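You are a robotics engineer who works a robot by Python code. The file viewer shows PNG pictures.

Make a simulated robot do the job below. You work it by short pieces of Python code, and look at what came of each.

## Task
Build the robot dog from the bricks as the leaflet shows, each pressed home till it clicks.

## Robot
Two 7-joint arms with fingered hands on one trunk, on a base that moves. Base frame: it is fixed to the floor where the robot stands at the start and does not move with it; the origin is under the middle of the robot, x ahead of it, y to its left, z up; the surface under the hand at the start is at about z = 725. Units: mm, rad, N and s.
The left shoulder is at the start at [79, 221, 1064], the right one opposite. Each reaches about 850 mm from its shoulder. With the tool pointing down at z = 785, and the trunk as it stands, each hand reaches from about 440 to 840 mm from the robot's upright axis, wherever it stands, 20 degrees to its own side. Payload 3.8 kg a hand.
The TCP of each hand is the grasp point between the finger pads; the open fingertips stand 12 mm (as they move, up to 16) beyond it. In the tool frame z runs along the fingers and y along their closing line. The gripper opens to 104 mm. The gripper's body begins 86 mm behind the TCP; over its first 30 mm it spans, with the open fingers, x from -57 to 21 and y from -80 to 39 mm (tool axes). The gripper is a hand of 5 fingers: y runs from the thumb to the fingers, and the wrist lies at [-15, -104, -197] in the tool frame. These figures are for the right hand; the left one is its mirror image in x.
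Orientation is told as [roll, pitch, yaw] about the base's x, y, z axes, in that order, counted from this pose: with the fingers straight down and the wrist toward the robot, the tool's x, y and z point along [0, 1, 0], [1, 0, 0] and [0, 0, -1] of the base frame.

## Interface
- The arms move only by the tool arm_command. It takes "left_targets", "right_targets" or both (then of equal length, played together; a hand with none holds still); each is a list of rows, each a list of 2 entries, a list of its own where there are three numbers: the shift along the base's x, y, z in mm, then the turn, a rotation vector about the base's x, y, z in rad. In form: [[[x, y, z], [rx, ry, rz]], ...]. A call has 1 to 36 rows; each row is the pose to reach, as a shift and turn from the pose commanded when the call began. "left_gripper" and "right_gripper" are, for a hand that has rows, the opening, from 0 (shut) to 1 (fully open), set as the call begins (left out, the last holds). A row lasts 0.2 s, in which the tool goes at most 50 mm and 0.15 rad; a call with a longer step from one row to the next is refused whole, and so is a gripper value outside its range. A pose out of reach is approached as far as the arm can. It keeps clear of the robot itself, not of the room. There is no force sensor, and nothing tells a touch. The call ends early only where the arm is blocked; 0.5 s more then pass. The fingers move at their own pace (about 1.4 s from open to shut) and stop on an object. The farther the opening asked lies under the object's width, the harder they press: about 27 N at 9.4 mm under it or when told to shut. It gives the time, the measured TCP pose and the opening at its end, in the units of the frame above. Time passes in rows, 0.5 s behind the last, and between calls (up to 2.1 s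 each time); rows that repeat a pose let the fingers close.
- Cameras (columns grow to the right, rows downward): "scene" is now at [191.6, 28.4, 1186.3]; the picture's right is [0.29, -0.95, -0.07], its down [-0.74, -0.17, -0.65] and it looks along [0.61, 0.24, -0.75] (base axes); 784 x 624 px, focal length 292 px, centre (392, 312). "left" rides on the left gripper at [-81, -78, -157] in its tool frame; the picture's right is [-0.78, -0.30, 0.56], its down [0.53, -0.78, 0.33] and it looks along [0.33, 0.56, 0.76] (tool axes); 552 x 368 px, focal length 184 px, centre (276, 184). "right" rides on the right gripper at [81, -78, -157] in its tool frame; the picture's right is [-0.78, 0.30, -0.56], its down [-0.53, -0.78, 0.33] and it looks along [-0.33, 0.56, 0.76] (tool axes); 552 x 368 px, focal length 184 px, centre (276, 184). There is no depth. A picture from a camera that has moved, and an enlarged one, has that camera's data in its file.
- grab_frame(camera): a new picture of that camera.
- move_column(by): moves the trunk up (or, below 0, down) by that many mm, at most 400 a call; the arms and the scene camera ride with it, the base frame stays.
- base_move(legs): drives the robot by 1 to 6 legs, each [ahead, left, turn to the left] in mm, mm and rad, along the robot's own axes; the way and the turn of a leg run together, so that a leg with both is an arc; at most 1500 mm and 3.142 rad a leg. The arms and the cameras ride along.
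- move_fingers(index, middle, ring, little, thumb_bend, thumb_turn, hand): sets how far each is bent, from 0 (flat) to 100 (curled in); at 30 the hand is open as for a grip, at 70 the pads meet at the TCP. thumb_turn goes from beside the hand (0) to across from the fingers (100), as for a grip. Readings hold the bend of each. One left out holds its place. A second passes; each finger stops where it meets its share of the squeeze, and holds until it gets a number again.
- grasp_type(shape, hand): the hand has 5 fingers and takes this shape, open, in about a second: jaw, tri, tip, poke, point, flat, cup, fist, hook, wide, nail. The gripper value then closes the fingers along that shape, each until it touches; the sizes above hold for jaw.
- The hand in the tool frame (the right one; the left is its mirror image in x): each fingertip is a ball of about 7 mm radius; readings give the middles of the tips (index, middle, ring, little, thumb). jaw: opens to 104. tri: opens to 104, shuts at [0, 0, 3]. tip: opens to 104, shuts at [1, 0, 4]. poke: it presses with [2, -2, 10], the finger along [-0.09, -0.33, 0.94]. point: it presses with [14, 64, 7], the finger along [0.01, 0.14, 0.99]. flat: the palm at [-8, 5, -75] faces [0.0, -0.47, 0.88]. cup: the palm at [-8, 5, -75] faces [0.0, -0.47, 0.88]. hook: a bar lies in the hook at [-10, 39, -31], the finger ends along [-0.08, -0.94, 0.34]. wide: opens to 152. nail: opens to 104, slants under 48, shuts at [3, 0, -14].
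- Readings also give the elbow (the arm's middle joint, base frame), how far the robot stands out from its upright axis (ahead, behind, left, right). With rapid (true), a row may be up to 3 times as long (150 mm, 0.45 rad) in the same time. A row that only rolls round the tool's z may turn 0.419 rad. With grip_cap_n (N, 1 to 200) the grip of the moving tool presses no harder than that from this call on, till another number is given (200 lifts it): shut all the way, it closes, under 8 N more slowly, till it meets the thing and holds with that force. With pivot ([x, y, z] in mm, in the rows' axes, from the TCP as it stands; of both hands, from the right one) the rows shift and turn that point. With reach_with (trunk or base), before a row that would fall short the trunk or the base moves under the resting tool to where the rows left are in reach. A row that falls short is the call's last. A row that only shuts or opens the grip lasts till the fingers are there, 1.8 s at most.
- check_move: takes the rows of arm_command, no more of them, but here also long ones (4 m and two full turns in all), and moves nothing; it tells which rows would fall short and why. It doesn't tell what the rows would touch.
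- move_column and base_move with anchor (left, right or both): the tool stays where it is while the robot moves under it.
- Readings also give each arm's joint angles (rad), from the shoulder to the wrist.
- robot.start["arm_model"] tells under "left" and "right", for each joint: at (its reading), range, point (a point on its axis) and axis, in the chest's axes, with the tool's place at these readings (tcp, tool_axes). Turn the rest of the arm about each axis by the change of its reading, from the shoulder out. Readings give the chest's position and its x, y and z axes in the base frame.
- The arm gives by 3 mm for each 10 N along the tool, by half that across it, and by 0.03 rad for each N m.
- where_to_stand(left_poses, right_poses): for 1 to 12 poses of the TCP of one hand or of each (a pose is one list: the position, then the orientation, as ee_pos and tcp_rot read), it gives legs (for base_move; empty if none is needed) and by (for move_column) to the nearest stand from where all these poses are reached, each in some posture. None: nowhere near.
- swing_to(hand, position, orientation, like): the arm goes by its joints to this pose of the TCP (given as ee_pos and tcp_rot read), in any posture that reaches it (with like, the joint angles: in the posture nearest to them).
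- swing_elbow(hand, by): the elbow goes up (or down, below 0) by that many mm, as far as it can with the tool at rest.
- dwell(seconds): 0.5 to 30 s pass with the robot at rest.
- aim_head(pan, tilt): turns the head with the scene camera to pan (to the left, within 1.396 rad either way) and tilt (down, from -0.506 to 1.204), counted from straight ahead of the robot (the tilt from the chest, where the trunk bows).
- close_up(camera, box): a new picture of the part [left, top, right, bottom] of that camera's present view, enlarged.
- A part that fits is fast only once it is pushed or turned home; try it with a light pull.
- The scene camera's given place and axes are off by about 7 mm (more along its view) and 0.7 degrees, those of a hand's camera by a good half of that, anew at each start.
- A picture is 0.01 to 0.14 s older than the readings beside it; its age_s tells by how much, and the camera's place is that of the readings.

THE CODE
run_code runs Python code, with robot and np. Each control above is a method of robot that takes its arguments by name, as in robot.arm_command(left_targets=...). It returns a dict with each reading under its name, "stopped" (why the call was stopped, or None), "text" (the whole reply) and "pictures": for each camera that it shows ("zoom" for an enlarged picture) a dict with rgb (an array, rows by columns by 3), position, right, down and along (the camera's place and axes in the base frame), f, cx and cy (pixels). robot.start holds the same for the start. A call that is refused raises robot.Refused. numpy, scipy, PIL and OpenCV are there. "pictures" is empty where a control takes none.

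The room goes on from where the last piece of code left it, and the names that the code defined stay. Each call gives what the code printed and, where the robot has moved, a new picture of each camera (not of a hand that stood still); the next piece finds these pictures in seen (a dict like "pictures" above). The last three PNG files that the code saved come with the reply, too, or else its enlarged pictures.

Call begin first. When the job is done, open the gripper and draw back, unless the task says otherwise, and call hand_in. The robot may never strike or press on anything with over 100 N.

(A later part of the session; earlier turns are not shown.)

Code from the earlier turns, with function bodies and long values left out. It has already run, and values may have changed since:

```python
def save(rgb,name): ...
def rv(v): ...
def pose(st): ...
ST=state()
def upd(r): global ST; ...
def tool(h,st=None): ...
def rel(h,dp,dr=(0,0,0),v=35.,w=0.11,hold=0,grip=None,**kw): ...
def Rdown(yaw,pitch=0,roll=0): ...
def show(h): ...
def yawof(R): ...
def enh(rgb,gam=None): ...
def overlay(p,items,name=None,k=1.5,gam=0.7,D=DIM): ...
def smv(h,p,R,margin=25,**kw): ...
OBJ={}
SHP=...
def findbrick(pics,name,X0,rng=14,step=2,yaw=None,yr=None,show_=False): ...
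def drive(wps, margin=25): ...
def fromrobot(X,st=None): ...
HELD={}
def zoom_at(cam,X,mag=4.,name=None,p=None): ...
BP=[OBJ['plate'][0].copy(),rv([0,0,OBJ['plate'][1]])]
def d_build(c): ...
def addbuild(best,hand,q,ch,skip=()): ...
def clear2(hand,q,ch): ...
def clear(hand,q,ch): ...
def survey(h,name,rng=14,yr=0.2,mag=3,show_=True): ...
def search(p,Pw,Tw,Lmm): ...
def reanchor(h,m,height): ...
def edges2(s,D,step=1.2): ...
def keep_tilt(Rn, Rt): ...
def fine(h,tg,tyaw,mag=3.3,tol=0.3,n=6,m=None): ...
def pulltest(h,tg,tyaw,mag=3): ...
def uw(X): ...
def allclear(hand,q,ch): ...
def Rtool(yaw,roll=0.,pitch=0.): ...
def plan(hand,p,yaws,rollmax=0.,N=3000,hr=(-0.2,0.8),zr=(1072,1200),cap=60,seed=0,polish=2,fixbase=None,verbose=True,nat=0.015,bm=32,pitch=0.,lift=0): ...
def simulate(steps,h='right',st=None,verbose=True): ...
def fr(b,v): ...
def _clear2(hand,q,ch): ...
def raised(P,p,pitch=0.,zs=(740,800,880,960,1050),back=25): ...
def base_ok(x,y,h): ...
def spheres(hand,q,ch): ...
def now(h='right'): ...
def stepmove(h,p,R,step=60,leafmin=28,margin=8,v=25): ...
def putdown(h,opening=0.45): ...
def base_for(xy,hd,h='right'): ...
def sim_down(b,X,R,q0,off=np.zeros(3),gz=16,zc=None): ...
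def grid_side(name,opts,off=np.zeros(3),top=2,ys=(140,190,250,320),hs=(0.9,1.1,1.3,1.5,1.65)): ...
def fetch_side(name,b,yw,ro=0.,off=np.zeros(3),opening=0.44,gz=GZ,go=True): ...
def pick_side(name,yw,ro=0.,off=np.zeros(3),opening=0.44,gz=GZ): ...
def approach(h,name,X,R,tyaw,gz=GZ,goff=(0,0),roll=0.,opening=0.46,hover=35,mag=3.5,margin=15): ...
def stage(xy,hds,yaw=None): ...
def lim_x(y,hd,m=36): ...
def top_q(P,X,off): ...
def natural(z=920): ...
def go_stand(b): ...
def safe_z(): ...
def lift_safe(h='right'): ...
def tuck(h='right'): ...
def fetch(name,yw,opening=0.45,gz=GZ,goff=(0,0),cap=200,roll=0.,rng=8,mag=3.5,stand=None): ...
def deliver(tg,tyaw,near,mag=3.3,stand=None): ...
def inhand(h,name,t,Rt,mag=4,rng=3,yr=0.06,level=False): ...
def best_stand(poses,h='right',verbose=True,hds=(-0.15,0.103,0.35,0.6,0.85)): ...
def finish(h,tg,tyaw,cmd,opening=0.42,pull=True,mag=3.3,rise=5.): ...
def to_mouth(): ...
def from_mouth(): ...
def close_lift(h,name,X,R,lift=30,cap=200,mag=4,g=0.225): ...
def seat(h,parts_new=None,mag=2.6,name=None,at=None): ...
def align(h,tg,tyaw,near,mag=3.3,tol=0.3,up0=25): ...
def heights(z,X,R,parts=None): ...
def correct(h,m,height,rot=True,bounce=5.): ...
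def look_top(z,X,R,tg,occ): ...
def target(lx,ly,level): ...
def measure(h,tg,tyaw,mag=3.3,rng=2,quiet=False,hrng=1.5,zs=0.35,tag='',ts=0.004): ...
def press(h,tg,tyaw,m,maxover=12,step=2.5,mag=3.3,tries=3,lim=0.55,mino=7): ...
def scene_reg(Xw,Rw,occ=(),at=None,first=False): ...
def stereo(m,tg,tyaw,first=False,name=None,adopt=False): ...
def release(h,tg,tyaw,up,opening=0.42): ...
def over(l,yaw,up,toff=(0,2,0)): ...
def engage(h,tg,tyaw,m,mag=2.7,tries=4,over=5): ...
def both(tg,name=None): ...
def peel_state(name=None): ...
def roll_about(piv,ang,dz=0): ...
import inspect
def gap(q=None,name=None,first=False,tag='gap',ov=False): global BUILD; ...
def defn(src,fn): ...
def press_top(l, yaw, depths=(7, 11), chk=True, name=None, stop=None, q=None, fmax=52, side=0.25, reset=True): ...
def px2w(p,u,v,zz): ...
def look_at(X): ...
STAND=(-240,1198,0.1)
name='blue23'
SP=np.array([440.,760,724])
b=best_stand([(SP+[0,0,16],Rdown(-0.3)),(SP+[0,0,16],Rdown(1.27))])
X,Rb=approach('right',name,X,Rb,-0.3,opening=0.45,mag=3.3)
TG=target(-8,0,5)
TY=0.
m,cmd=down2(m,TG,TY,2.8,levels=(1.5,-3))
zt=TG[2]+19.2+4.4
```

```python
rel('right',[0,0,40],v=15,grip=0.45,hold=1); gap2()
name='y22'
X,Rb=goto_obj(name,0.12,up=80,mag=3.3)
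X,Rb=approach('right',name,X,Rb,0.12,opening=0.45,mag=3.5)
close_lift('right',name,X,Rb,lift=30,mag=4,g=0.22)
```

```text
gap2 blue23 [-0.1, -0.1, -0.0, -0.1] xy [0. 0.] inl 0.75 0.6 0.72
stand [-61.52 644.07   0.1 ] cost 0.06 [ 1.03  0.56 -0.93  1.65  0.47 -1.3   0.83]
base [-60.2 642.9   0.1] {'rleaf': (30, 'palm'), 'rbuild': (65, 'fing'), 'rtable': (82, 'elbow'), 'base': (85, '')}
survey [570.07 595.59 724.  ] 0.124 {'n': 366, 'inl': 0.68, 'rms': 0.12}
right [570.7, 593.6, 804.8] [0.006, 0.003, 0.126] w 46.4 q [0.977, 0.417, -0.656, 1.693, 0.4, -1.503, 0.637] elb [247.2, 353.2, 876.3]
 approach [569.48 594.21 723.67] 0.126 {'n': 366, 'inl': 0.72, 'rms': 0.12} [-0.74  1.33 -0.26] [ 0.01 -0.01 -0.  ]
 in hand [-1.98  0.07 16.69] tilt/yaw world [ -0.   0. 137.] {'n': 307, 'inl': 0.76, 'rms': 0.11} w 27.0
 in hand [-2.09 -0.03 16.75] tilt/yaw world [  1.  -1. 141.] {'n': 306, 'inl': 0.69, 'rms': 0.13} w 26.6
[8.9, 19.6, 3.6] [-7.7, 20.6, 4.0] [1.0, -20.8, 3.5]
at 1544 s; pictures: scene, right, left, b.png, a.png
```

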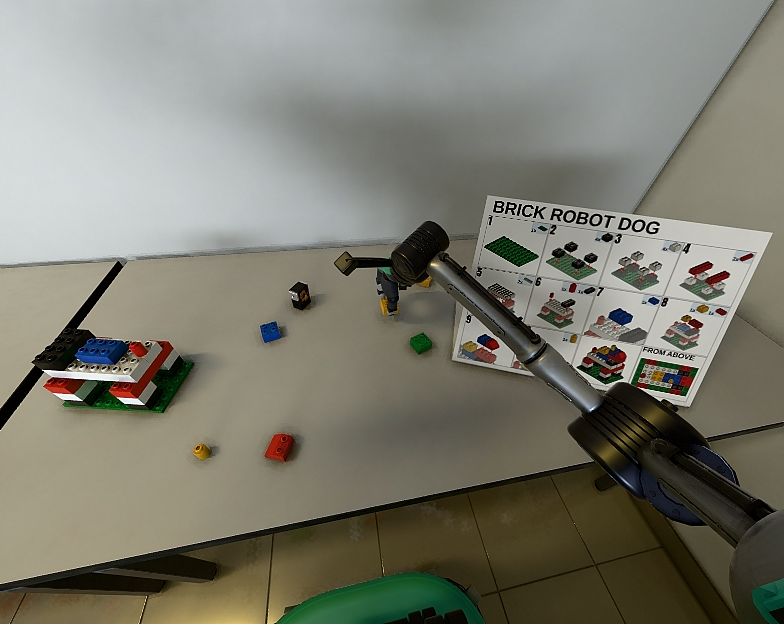

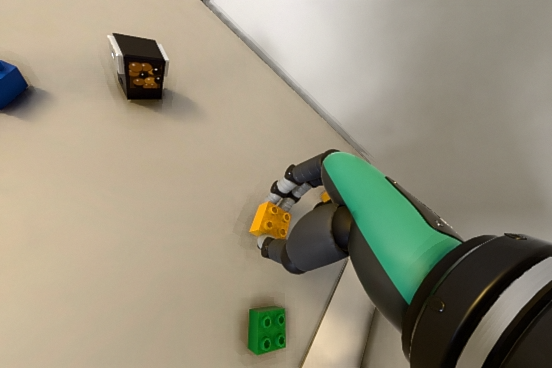

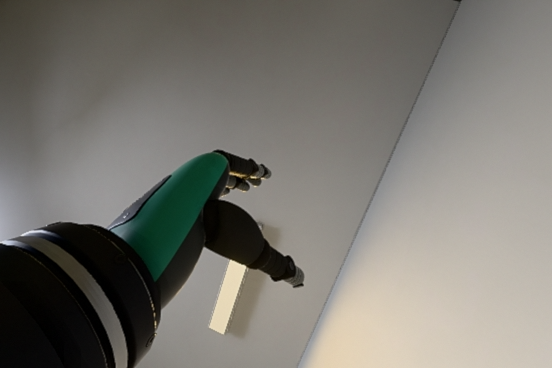

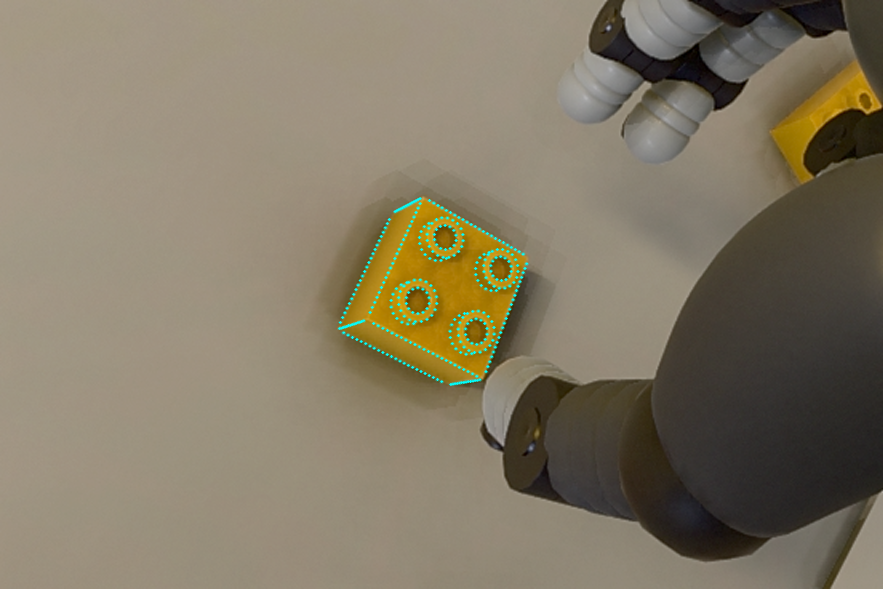

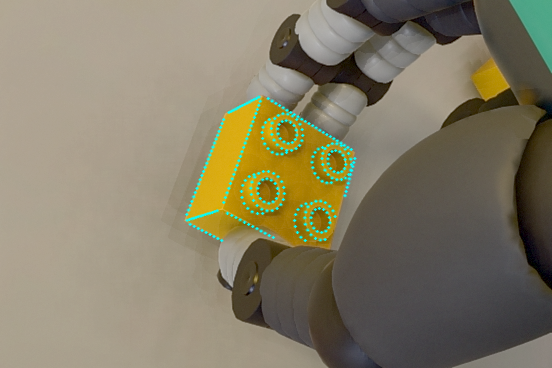

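```python
z=robot.close_up(camera='scene',box=[570,275,730,403])['pictures']['zoom']; save(enh(z['rgb'],0.65),'c.png')
TG=target(-16,0,6); TY=0.; ZOFF=2
lift_safe(); smv('right',fromrobot([540,-60,safe_z()]),Rdown(pose(ST)[2]+0.35)); go_stand(STAND)
m=bring(TG,TY,-0.14,mag=2.8,up=30); m=fine3(m,TG,TY,mag=2.8); show('right')
```

```text
base [-238.8 1205.3    0.1] {'rbuild': (54, 'fing'), 'rtable': (70, 'elbow'), 'base': (80, ''), 'rleaf': (154, 'palm')}
build [ 433.8  1045.68  723.72] 1.437 {'n': 4057, 'inl': 0.39, 'rms': 0.16}
 m2 [-1.07 -0.73 29.95] mrad [-0. -9. -0.] inl 0.58 0.52 0.72 hand [-2.2  0.  17.4]
 m2 [-0.72  0.15 12.79] mrad [ -0. -11.  -1.] inl 0.61 0.53 0.73 hand [-2.2  0.  17.5]
 m2 [0.73 0.5  5.54] mrad [ -8.  13. -30.] inl 0.6 0.56 0.73 hand [-2.  -0.1 17.1]
 m2 [-0.3  -0.22  6.66] mrad [ -1. -12.  34.] inl 0.6 0.61 0.73 hand [-2.6  0.1 17.6]
 m2 [-0.09 -0.36  5.95] mrad [-6. 16. -8.] inl 0.59 0.57 0.73 hand [-2.4  0.1 17.2]
 m2 [0.52 0.07 6.  ] mrad [ 10. -26.   3.] inl 0.58 0.61 0.73 hand [-1.9  0.3 17.7]
 m2 [-0.54 -0.12  6.14] mrad [-1. 17.  4.] inl 0.6 0.55 0.73 hand [-2.   0.  17.1]
right [432.0, 1030.9, 851.5] [-0.009, -0.002, -0.142] w 27.1 q [1.04, 0.534, -0.504, 1.625, 0.41, -1.592, 0.656] elb [78.2, 872.7, 902.7]
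at 1565 s; pictures: scene, right, left, c.png, a.png, b.png
```

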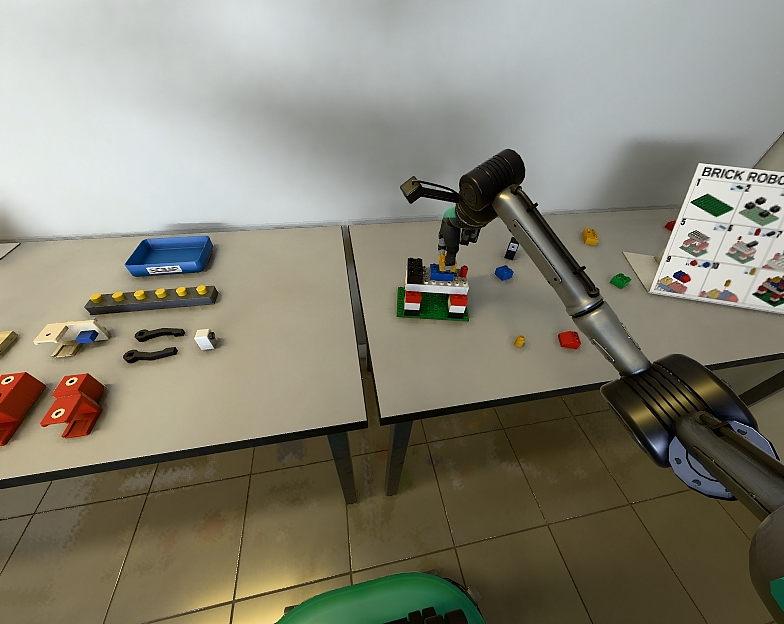

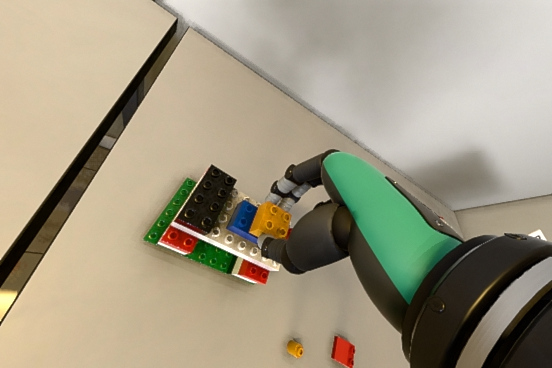

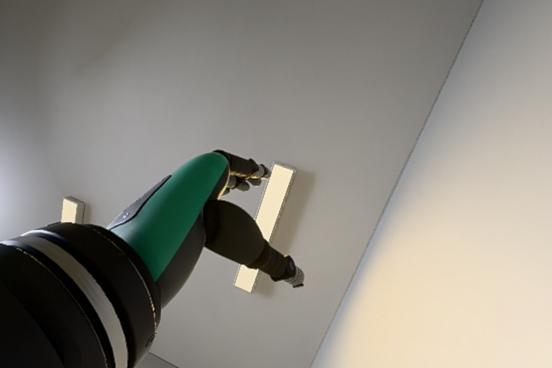

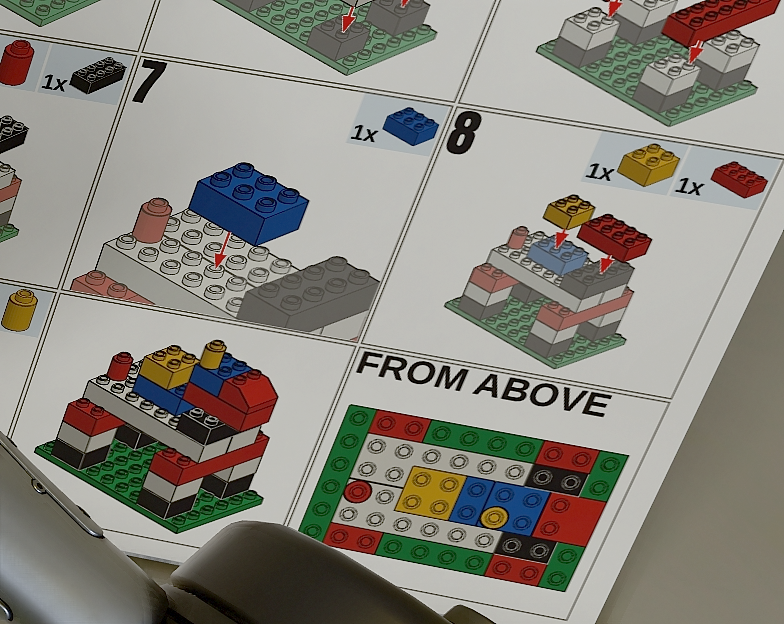

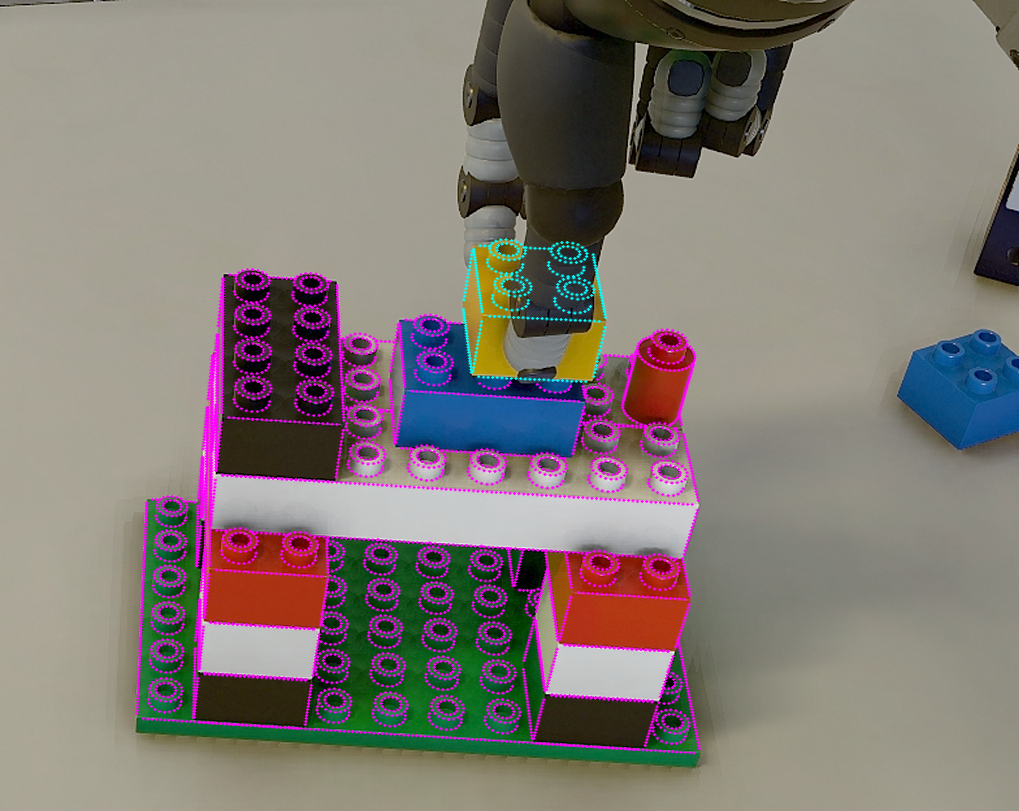

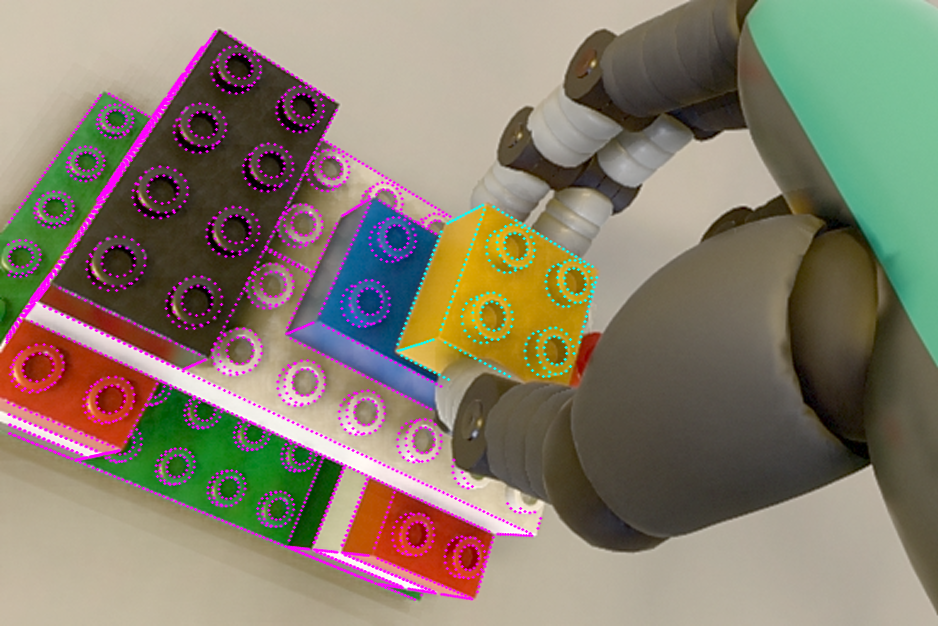

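```python
s=inspect.getsource(measure2).replace("prior=dict(r=0.03,p=0.03)","prior=dict(r=TS,p=TS)").replace("if multi and not rnd else","if multi and not rnd and TS>0.01 else"); defn(s,'m2b'); TS=0.002
nm,t,Rt=HELD['right']; R0=Rdown(0)@Rt; Rt=Rdown(0).T@rv([0,0,yawof(R0)]); HELD['right']=(nm,t,Rt)
m=measure2(TG,TY,2.8); m=fine3(m,TG,TY,mag=2.8,tol=0.3); show('right')
```

```text
m2 [-0.44 -0.02  6.44] mrad [ -7. -10.   4.] inl 0.33 0.53 0.73 hand [-1.9 -0.1 16.8]
 m2 [0.1  0.55 5.85] mrad [-7. -9. -8.] inl 0.35 0.54 0.73 hand [-1.7 -0.  16.9]
 m2 [ 0.28 -0.09  6.25] mrad [ -8.  -8. -10.] inl 0.32 0.52 0.73 hand [-1.7 -0.1 16.7]
right [433.8, 1030.1, 850.0] [-0.007, -0.002, -0.142] w 26.8 q [1.038, 0.532, -0.503, 1.625, 0.407, -1.592, 0.656] elb [74.3, 873.9, 903.9]
at 1568 s; pictures: scene, a.png, b.png
```

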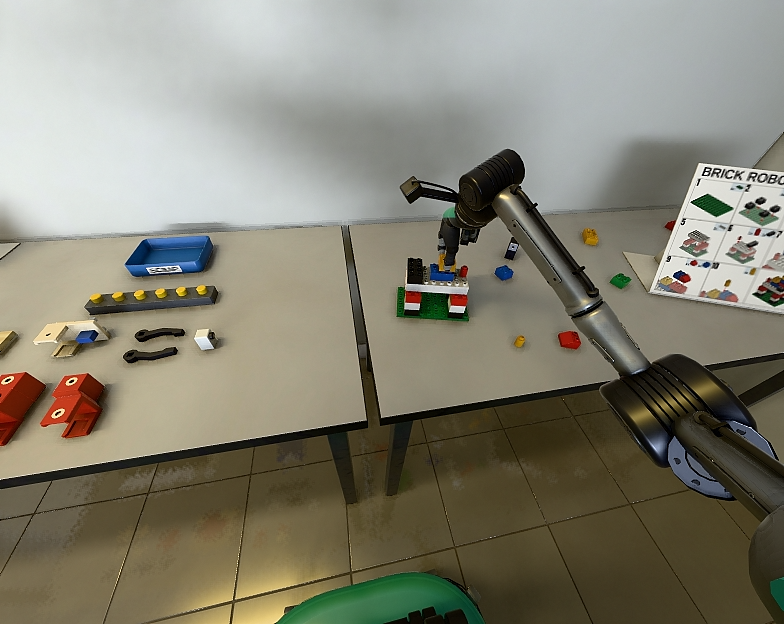

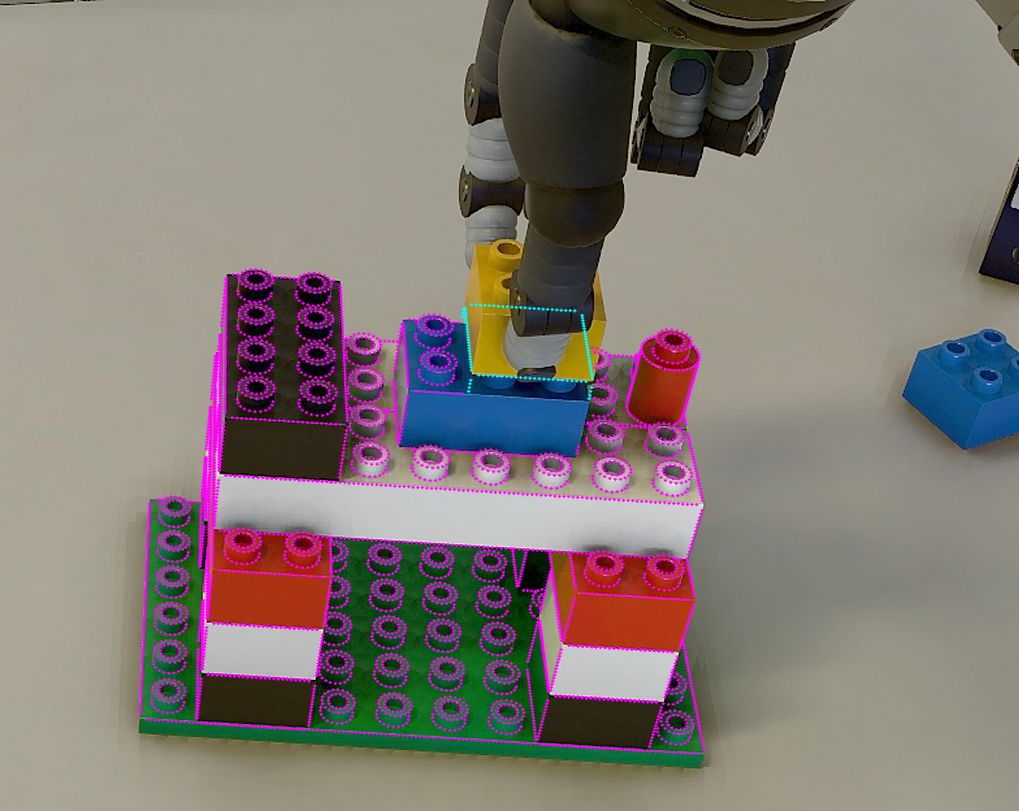

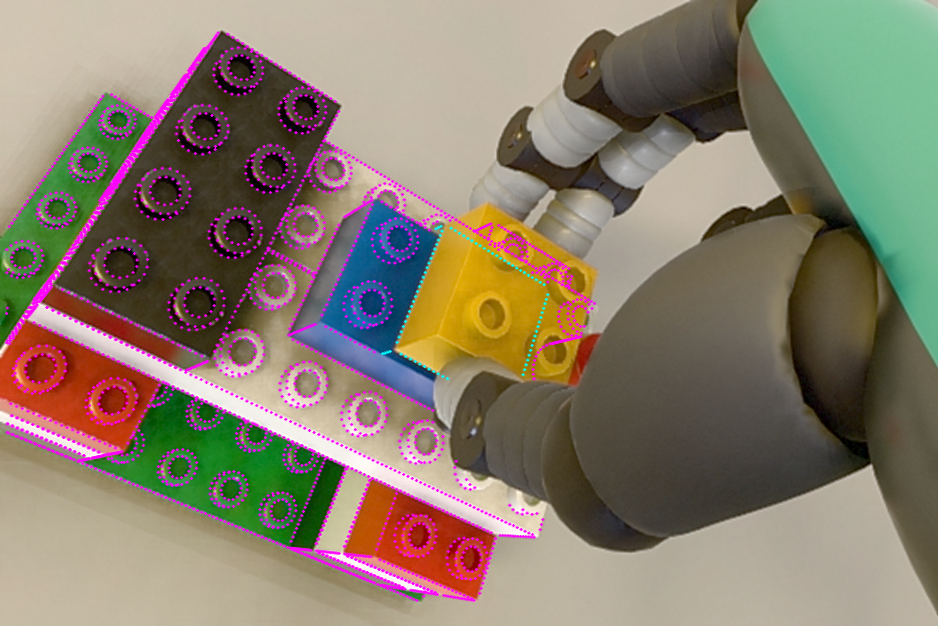

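```python
print(R0)
R0=np.array([[0,1,0],[1,0,0],[0,0,-1.]]).T
print(Rdown(0),tool('right')[1])
nm,t,Rt=HELD['right']; Rt=tool('right')[1].T@rv([0,0,yawof(BP[1])]); HELD['right']=(nm,np.array([-2.1,0,17.1]),Rt)
m=measure2(TG,TY,2.8,name='a.png',name2='b.png')
```

```text
[[ 1.   -0.02  0.  ]
 [ 0.02  1.    0.01]
 [-0.   -0.01  1.  ]]
[[ 0.  1.  0.]
 [ 1.  0.  0.]
 [ 0.  0. -1.]] [[ 0.14  0.99  0.  ]
 [ 0.99 -0.14 -0.01]
 [-0.01  0.   -1.  ]]
 m2 [ 0.47 -0.23  5.91] mrad [ 1.  0. -7.] inl 0.56 0.54 0.73 hand [-1.5  0.1 17.2]
at 1568 s; pictures: a.png, b.png
```

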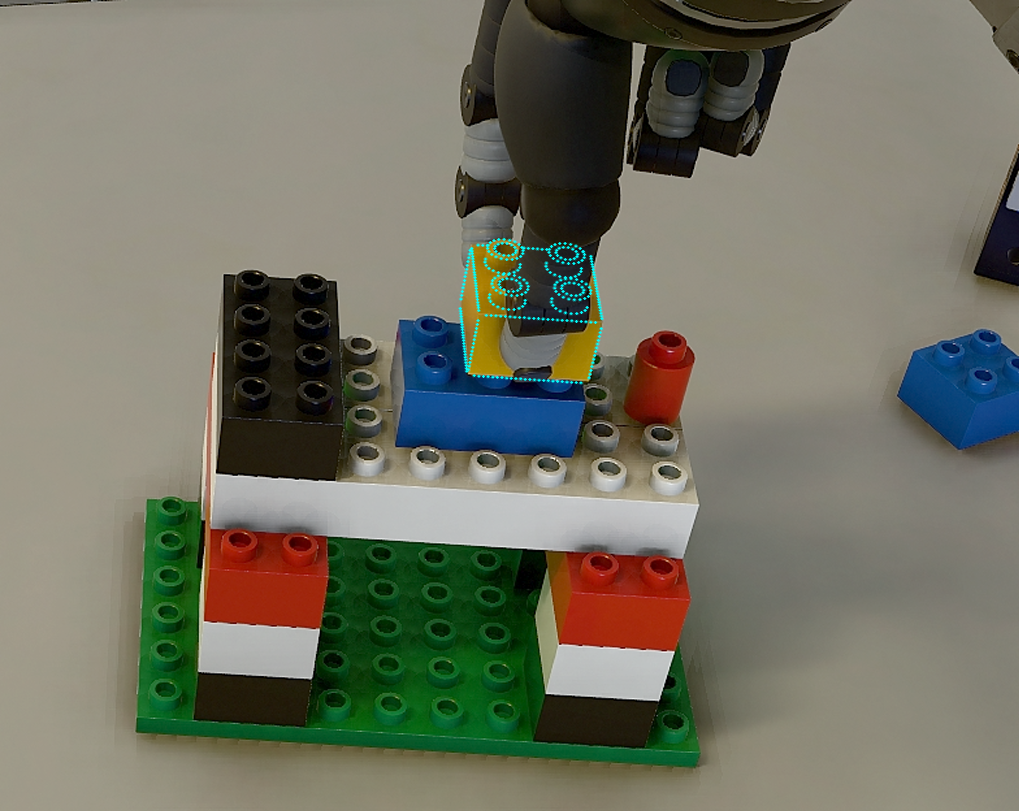

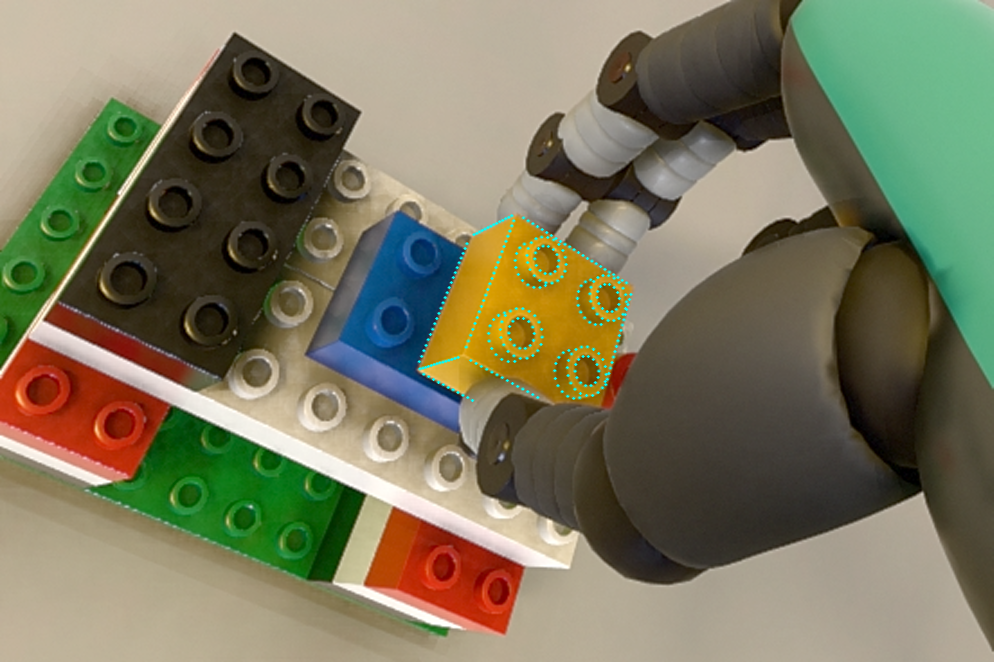

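```python
m=fine3(m,TG,TY,mag=2.8,tol=0.3)
m,cmd=down2(m,TG,TY,2.8,levels=(1.5,-2),name='a.png')
```

```text
m2 [-0.12 -0.59  5.77] mrad [ 1.  1. 18.] inl 0.58 0.55 0.73 hand [-2.   0.2 17.3]
 m2 [-0.56  0.99  6.35] mrad [  1.   4. -10.] inl 0.57 0.56 0.73 hand [-2.   0.2 17.4]
 m2 [ 0.63 -0.78  5.76] mrad [  2.   3. -38.] inl 0.57 0.56 0.72 hand [-1.4  0.  17.3]
 m2 [0.21 0.   6.36] mrad [-5. -7.  6.] inl 0.6 0.59 0.73 hand [-2.   0.6 17.4]
cmd 1.5 m2 [-0.07 -0.3   3.24] mrad [-9. -6.  3.] inl 0.59 0.6 0.73 hand [-2.   0.6 17.5]
cmd -2 m2 [ 0.07 -0.31  2.89] mrad [-13.  -7.   5.] inl 0.57 0.62 0.73 hand [-2.1  0.8 17.2]
at 1576 s; pictures: scene, right, b.png, a.png
```

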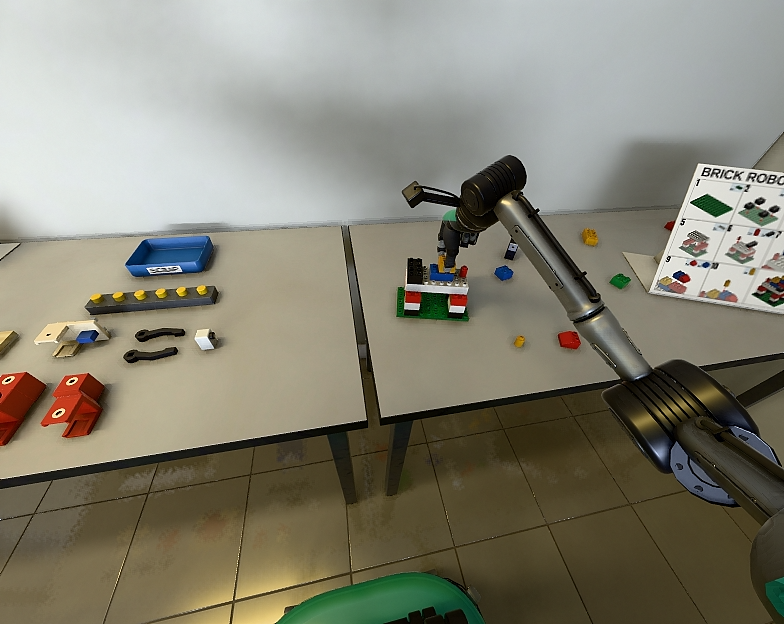

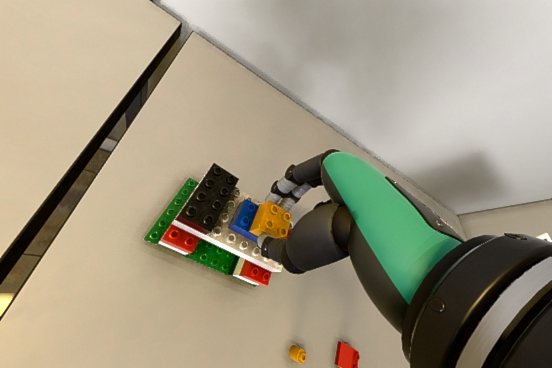

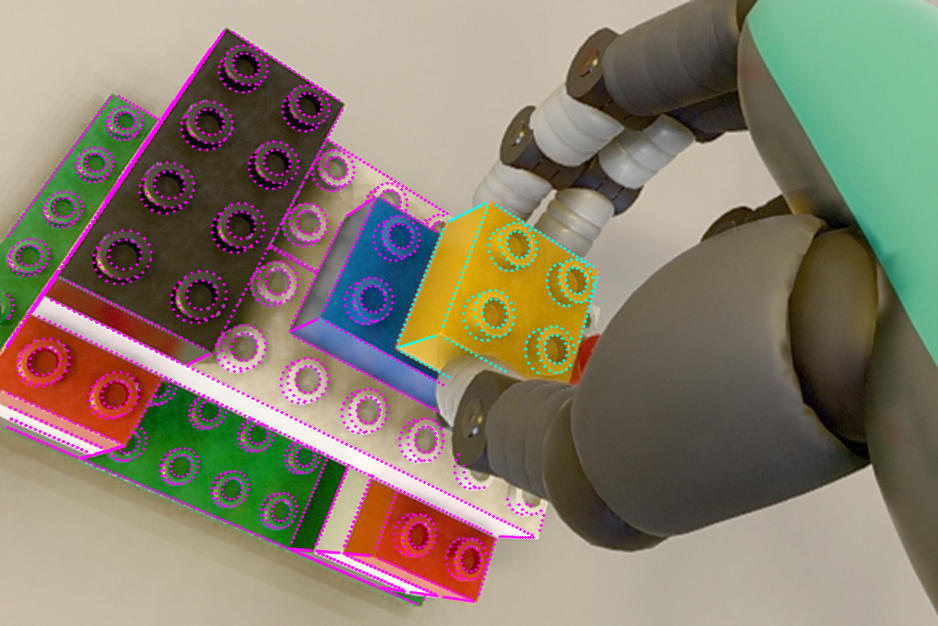

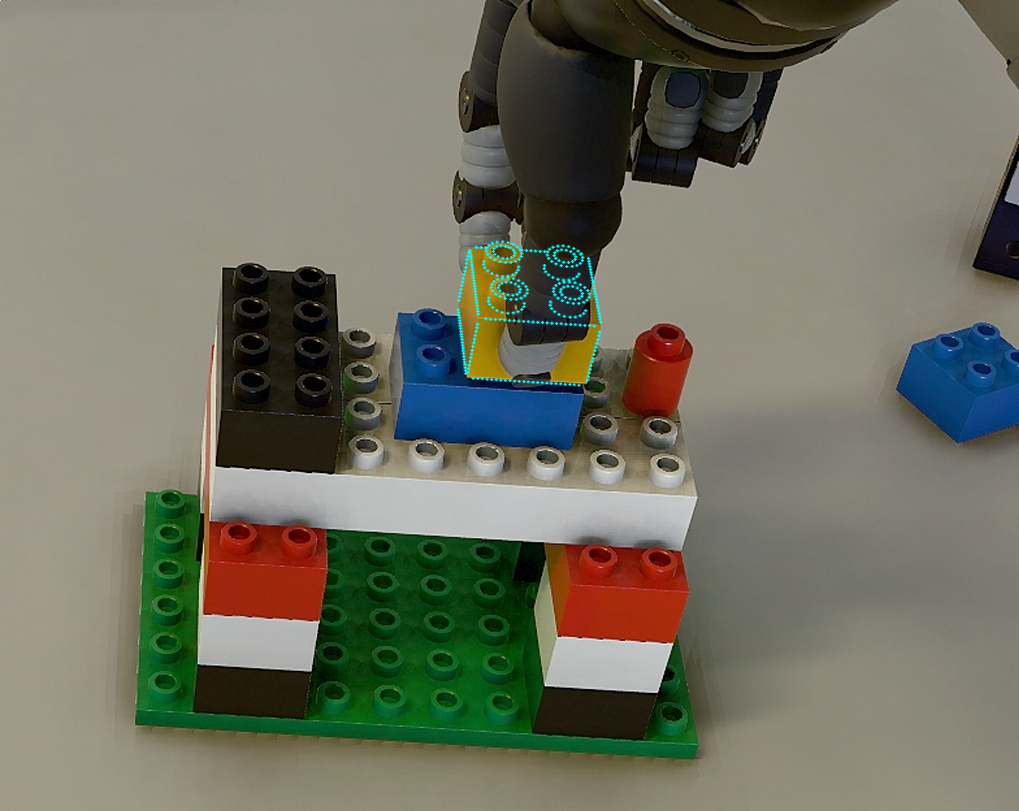

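```python
m['e'][2]=cmd; TS=0.006
m,cmd=down2(m,TG,TY,2.8,levels=(-5,-7.5))
if m['e'][2]>0.4:
    m['e'][2]=cmd; m,cmd=down2(m,TG,TY,2.8,levels=(-9.5,))
release('right',TG,TY,-cmd-1,opening=0.42); rel('right',[0,0,15],v=15,hold=1); gap2(name='a.png'); gap()
```

```text
cmd -5 m2 [ 0.79 -0.39  1.98] mrad [-14.  -5.  28.] inl 0.47 0.55 0.73 hand [-1.7  0.4 16.5]
cmd -7.5 m2 [ 0.23 -0.51 -0.05] mrad [-11.  -3.  13.] inl 0.57 0.57 0.73 hand [-2.   0.9 16.7]
gap2 y22 [0.2, 0.5, 0.3, 0.3] xy [-0.  0.] inl 0.72 0.57 0.72
gap y22 ends +x -x +y -y [0.3, 0.6, 0.3, 0.5] inl 0.69 build 0.72
at 1583 s; pictures: scene, right, a.png
```

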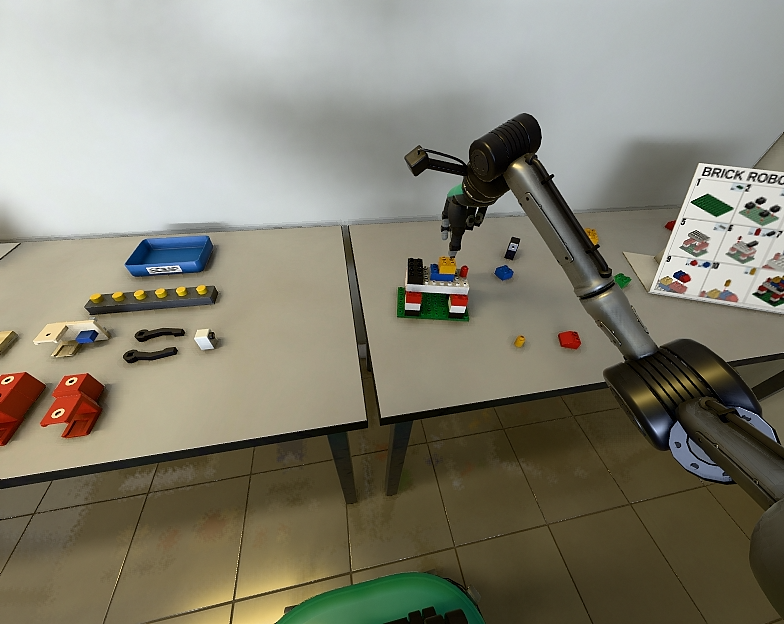

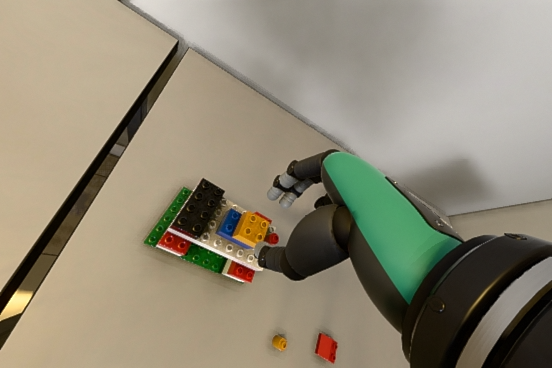

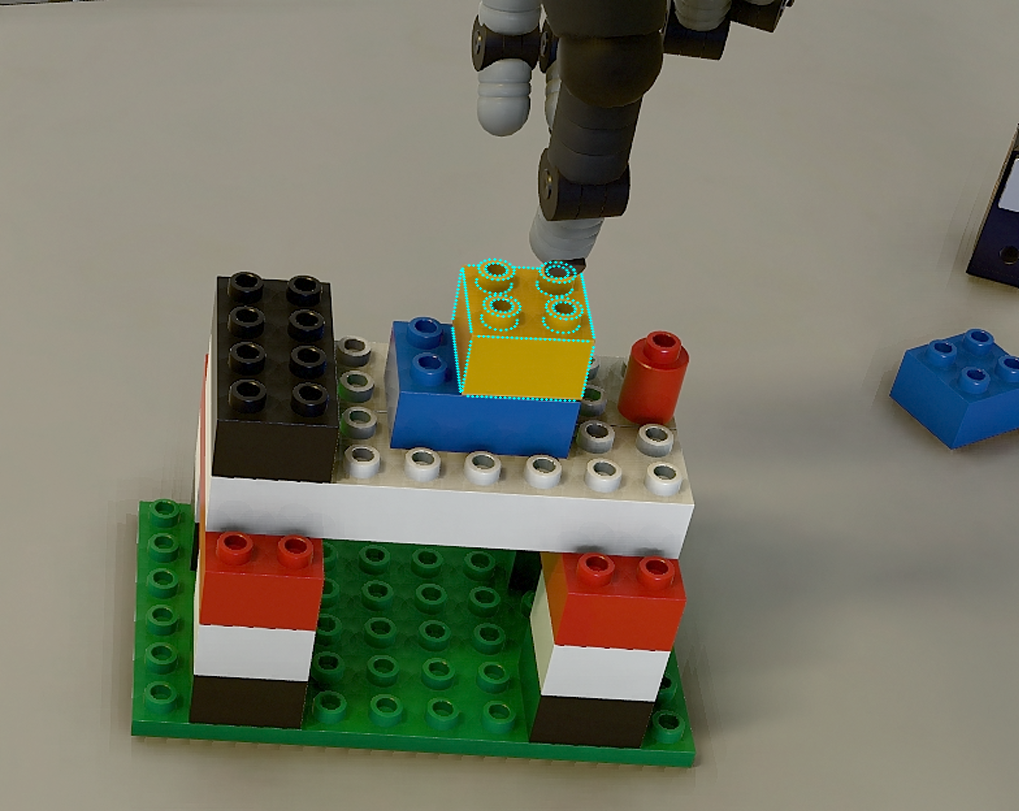

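```python
rel('right',[0,0,0],grip=0.07); zt=TG[2]+19.2+4.4
smv('right',tool('right')[0]+[0,0,0],Rdown(1.44))
hh=press_top([-24,0,zt],1.44,depths=(10,),side=0.18)
hh=press_top([-8,0,zt],1.44,depths=(10,),side=0.18)
rel('right',[0,0,35],v=15,hold=1); gap2(name='a.png'); gap()
```

```text
mv err [-2.95 -0.31 -1.9 ] [-0. -0. -0.] []
 press [-24   0] over 10 ~30 N tool y -0.8 tips [8.7, 3.6] [11.5, 4.1] gap y22 ends +x -x +y -y [0.0, -0.1, 0.1, -0.1] inl 0.61 build 0.73
   slid [ 1.4  0.4 -1.5] 0.55
mv err [ 2.88  2.16 -1.34] [-0.01 -0.   -0.  ] []
 press [-8  0] over 10 ~36 N tool y 1.6 tips [10.4, 2.9] [11.7, 4.1] gap y22 ends +x -x +y -y [0.1, 0.0, 0.1, -0.1] inl 0.52 build 0.73
   slid [-0.6 -0.6  1.5] 0.52
gap2 y22 [0.0, -0.0, -0.0, 0.0] xy [-0. -0.] inl 0.75 0.58 0.72
gap y22 ends +x -x +y -y [0.0, -0.0, -0.0, 0.1] inl 0.76 build 0.73
at 1608 s; pictures: scene, right, a.png
```

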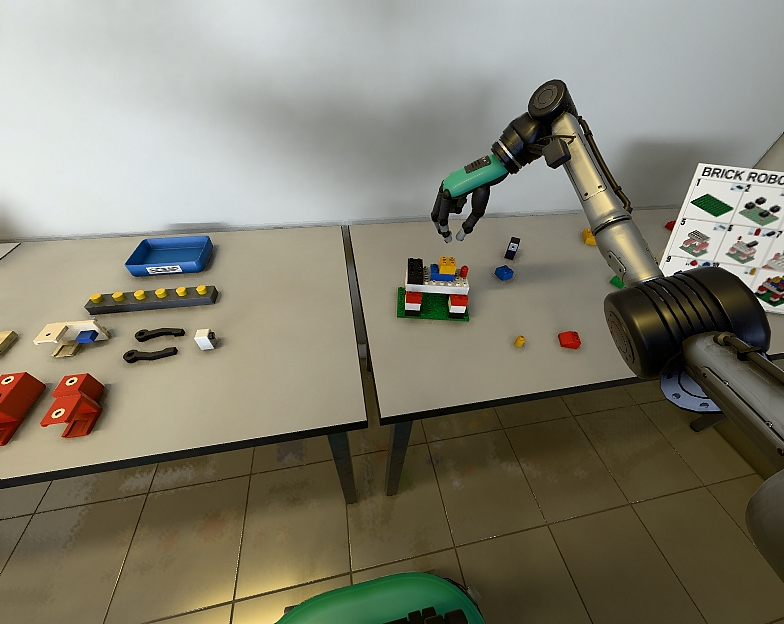

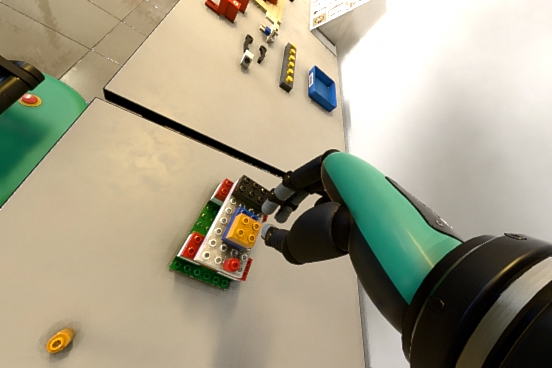

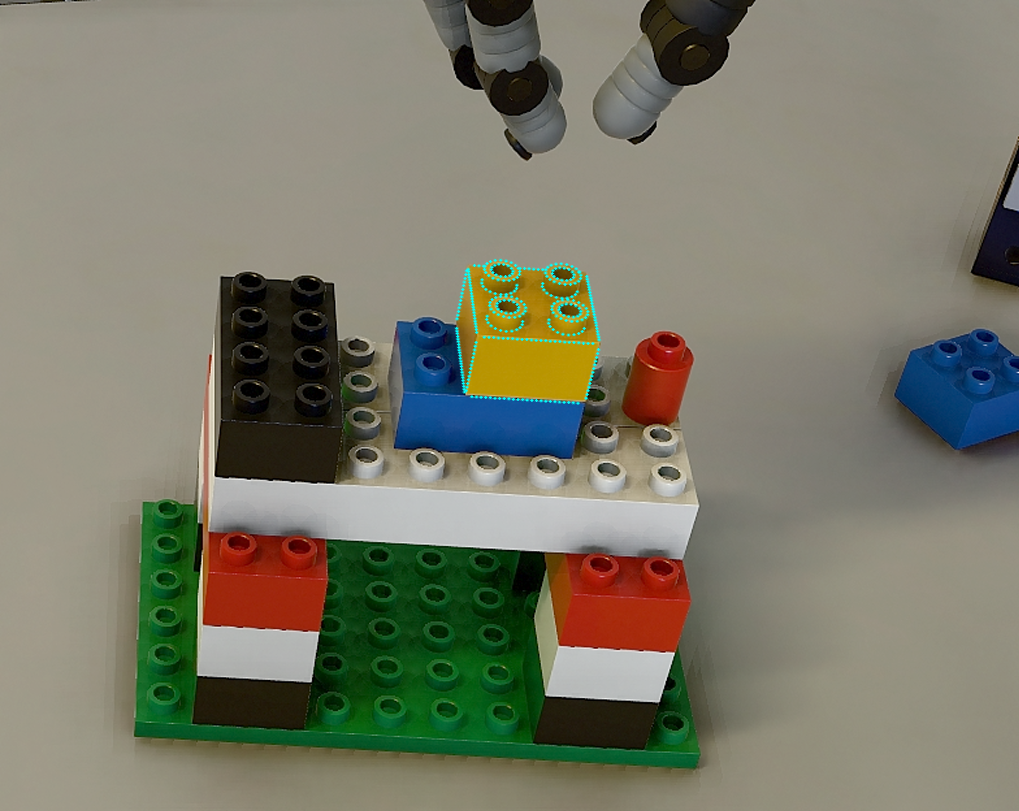

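```python
rel('right',[0,0,0],grip=0.45)
to_mouth()
smv('right',fromrobot([520,-420,830]),Rdown(-0.1)); drive([(-200,200,0.18)]); smv('right',[480,-130,830],Rdown(-0.1)); drive([(5,200,0.18)])
X=OBJ['red24'][0]
for b_ in ((12,200,0.36),(10,170,0.4)):
    print(b_); simulate([('a',[745,-100,830],Rdown(0.0)),('b',b_),('a',[X[0],X[1]-60,820],Rdown(0.26)),('a',X+[0,0,80],Rdown(0.26)),('a',X+[0,0,16],Rdown(0.26))])
```

```text
base [-327.    792.7     0.19] {'rbuild': (63, 'fing'), 'base': (79, ''), 'rtable': (135, 'elbow'), 'laisle': (252, 'elbow')}
right [241.0, 510.1, 836.3] [0.003, -0.003, -0.067] w 45.7 q [0.347, 0.691, 0.232, 2.108, 0.562, -1.623, 0.374] elb [-124.8, 411.6, 848.9]
base [-329.4   216.9     0.19] {'rtable': (68, 'fing'), 'rleaf': (89, 'fing'), 'rside': (105, 'elbow'), 'base': (216, '')}
base [-197.1   196.4     0.18] {'rtable': (64, 'fing'), 'rside': (67, 'elbow'), 'rleaf': (130, 'cam'), 'base': (188, '')}
base [  3.9  199.2    0.18] {'rleaf': (43, 'cam'), 'rtable': (60, 'fing'), 'rside': (61, 'elbow'), 'base': (75, '')}
(12, 200, 0.36)
a [ 745. -100.  830.] q [ 1.    0.61 -0.13  1.28  0.53 -1.37  0.1 ] e 0.000 {'table': (61, 'fing'), 'side': (74, 'elbow'), 'base': (76, '')}
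b [ 12.   200.     0.36] q [ 1.    0.61 -0.13  1.28  0.53 -1.37  0.1 ] e 0.000 {'base': (40, ''), 'leaf': (52, 'elbow'), 'table': (62, 'fing')}
a [777.24  70.08 820.  ] q [ 0.95  0.59 -0.15  1.35  0.54 -1.37  0.1 ] e 0.000 {'base': (40, ''), 'leaf': (50, 'elbow'), 'table': (52, 'fing')}
a [777.24 130.08 804.  ] q [ 0.99  0.49 -0.24  1.32  0.45 -1.34  0.18] e 0.000 {'leaf': (19, 'elbow'), 'table': (36, 'fing'), 'base': (40, '')}
a [777.24 130.08 740.  ] q [ 0.91  0.47 -0.25  1.25  0.43 -1.2   0.17] e 0.000 {'table': (-18, 'fing'), 'leaf': (22, 'elbow'), 'base': (40, '')}
(10, 170, 0.4)
a [ 745. -100.  830.] q [ 1.    0.61 -0.13  1.28  0.53 -1.37  0.1 ] e 0.000 {'table': (61, 'fing'), 'side': (74, 'elbow'), 'base': (76, '')}
b [ 10.  170.    0.4] q [ 1.    0.61 -0.13  1.28  0.53 -1.37  0.1 ] e 0.000 {'base': (40, ''), 'side': (55, 'wrist'), 'table': (62, 'fing')}
a [777.24  70.08 820.  ] q [ 0.94  0.59 -0.15  1.38  0.52 -1.38  0.14] e 0.000 {'base': (40, ''), 'table': (52, 'fing'), 'leaf': (64, 'elbow')}
a [777.24 130.08 804.  ] q [ 0.98  0.48 -0.24  1.33  0.42 -1.35  0.23] e 0.000 {'leaf': (31, 'elbow'), 'table': (36, 'fing'), 'base': (40, '')}
a [777.24 130.08 740.  ] q [ 0.9   0.46 -0.26  1.25  0.4  -1.21  0.22] e 0.000 {'table': (-18, 'fing'), 'leaf': (34, 'elbow'), 'base': (40, '')}
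at 1630 s; pictures: scene, right, left
```

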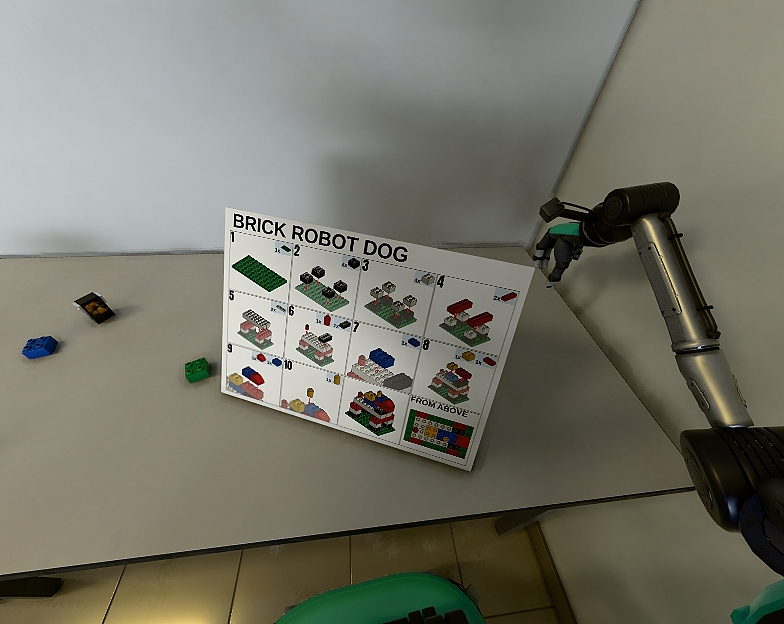

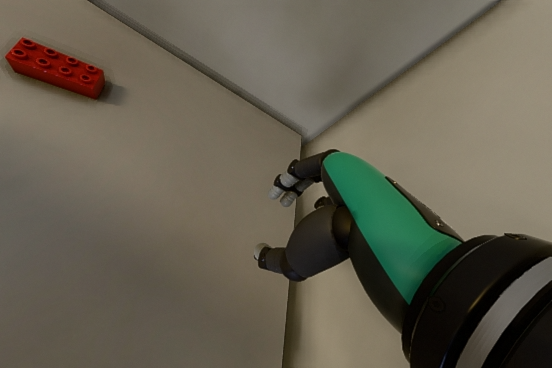

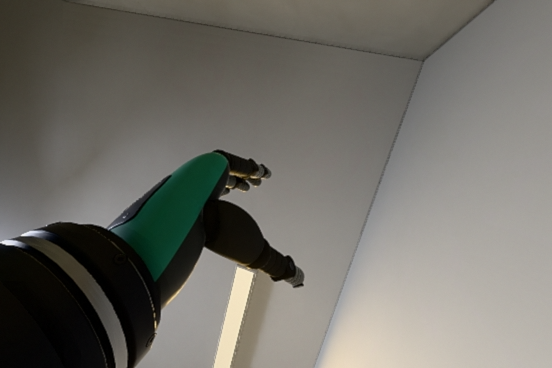

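```python
smv('right',[745,-95,830],Rdown(0.0)); drive([(10,165,0.4)])
smv('right',[770,40,820],Rdown(0.26)); show('right'); print(now())
upd(robot.swing_elbow(hand='right',by=40.)); show('right'); print(now())
name='red24'; X=OBJ[name][0]
simulate([('a',X+[0,0,80],Rdown(0.26)),('a',X+[0,0,16],Rdown(0.26))])
smv('right',X+[0,0,80],Rdown(0.26),margin=30); print(now())
z=zoom_at('right',X+[0,0,10],2.8); X,Rb,info=findbrick([z],name,X,rng=18,yaw=OBJ[name][1],yr=0.2); print(X,yawof(Rb),info); X,Rb=dealias([z],name,X,Rb)
overlay(z,[([SHP[name]],X,Rb)],'b.png',k=1.6,gam=0.6)
```

```text
base [  9.8 164.7   0.4] {'base': (40, ''), 'rside': (55, 'wrist'), 'rtable': (64, 'fing'), 'rleaf': (67, 'elbow')}
right [769.0, 40.1, 820.6] [-0.001, -0.002, 0.261] w 45.8 q [0.874, 0.632, -0.096, 1.433, 0.557, -1.395, 0.119] elb [383.1, -100.3, 892.1]
{'leaf': (88, 'elbow'), 'back': (113, 'palm'), 'side': (113, 'elbow')}
right [768.9, 40.4, 820.9] [-0.003, -0.002, 0.261] w 45.8 q [0.939, 0.831, -0.356, 1.431, 0.754, -1.281, 0.269] elb [386.9, -142.8, 926.7]
{'side': (77, 'elbow'), 'leaf': (106, 'fore'), 'back': (112, 'palm')}
a [777.24 130.08 804.  ] q [ 1.06  0.63 -0.49  1.32  0.59 -1.28  0.37] e 0.000 {'table': (36, 'fing'), 'base': (41, ''), 'leaf': (55, 'elbow')}
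a [777.24 130.08 740.  ] q [ 0.98  0.6  -0.51  1.25  0.56 -1.14  0.38] e 0.000 {'table': (-18, 'fing'), 'base': (41, ''), 'leaf': (60, 'elbow')}
{'leaf': (55, 'elbow'), 'back': (94, 'palm'), 'side': (136, 'elbow')}
[779.01 128.64 724.  ] -1.310614202472745 {'n': 583, 'inl': 0.74, 'rms': 0.12}
 alias [(-1, 0.5), (0, 0.74), (1, 0.54)]
at 1635 s; pictures: scene, right, left, b.png
```

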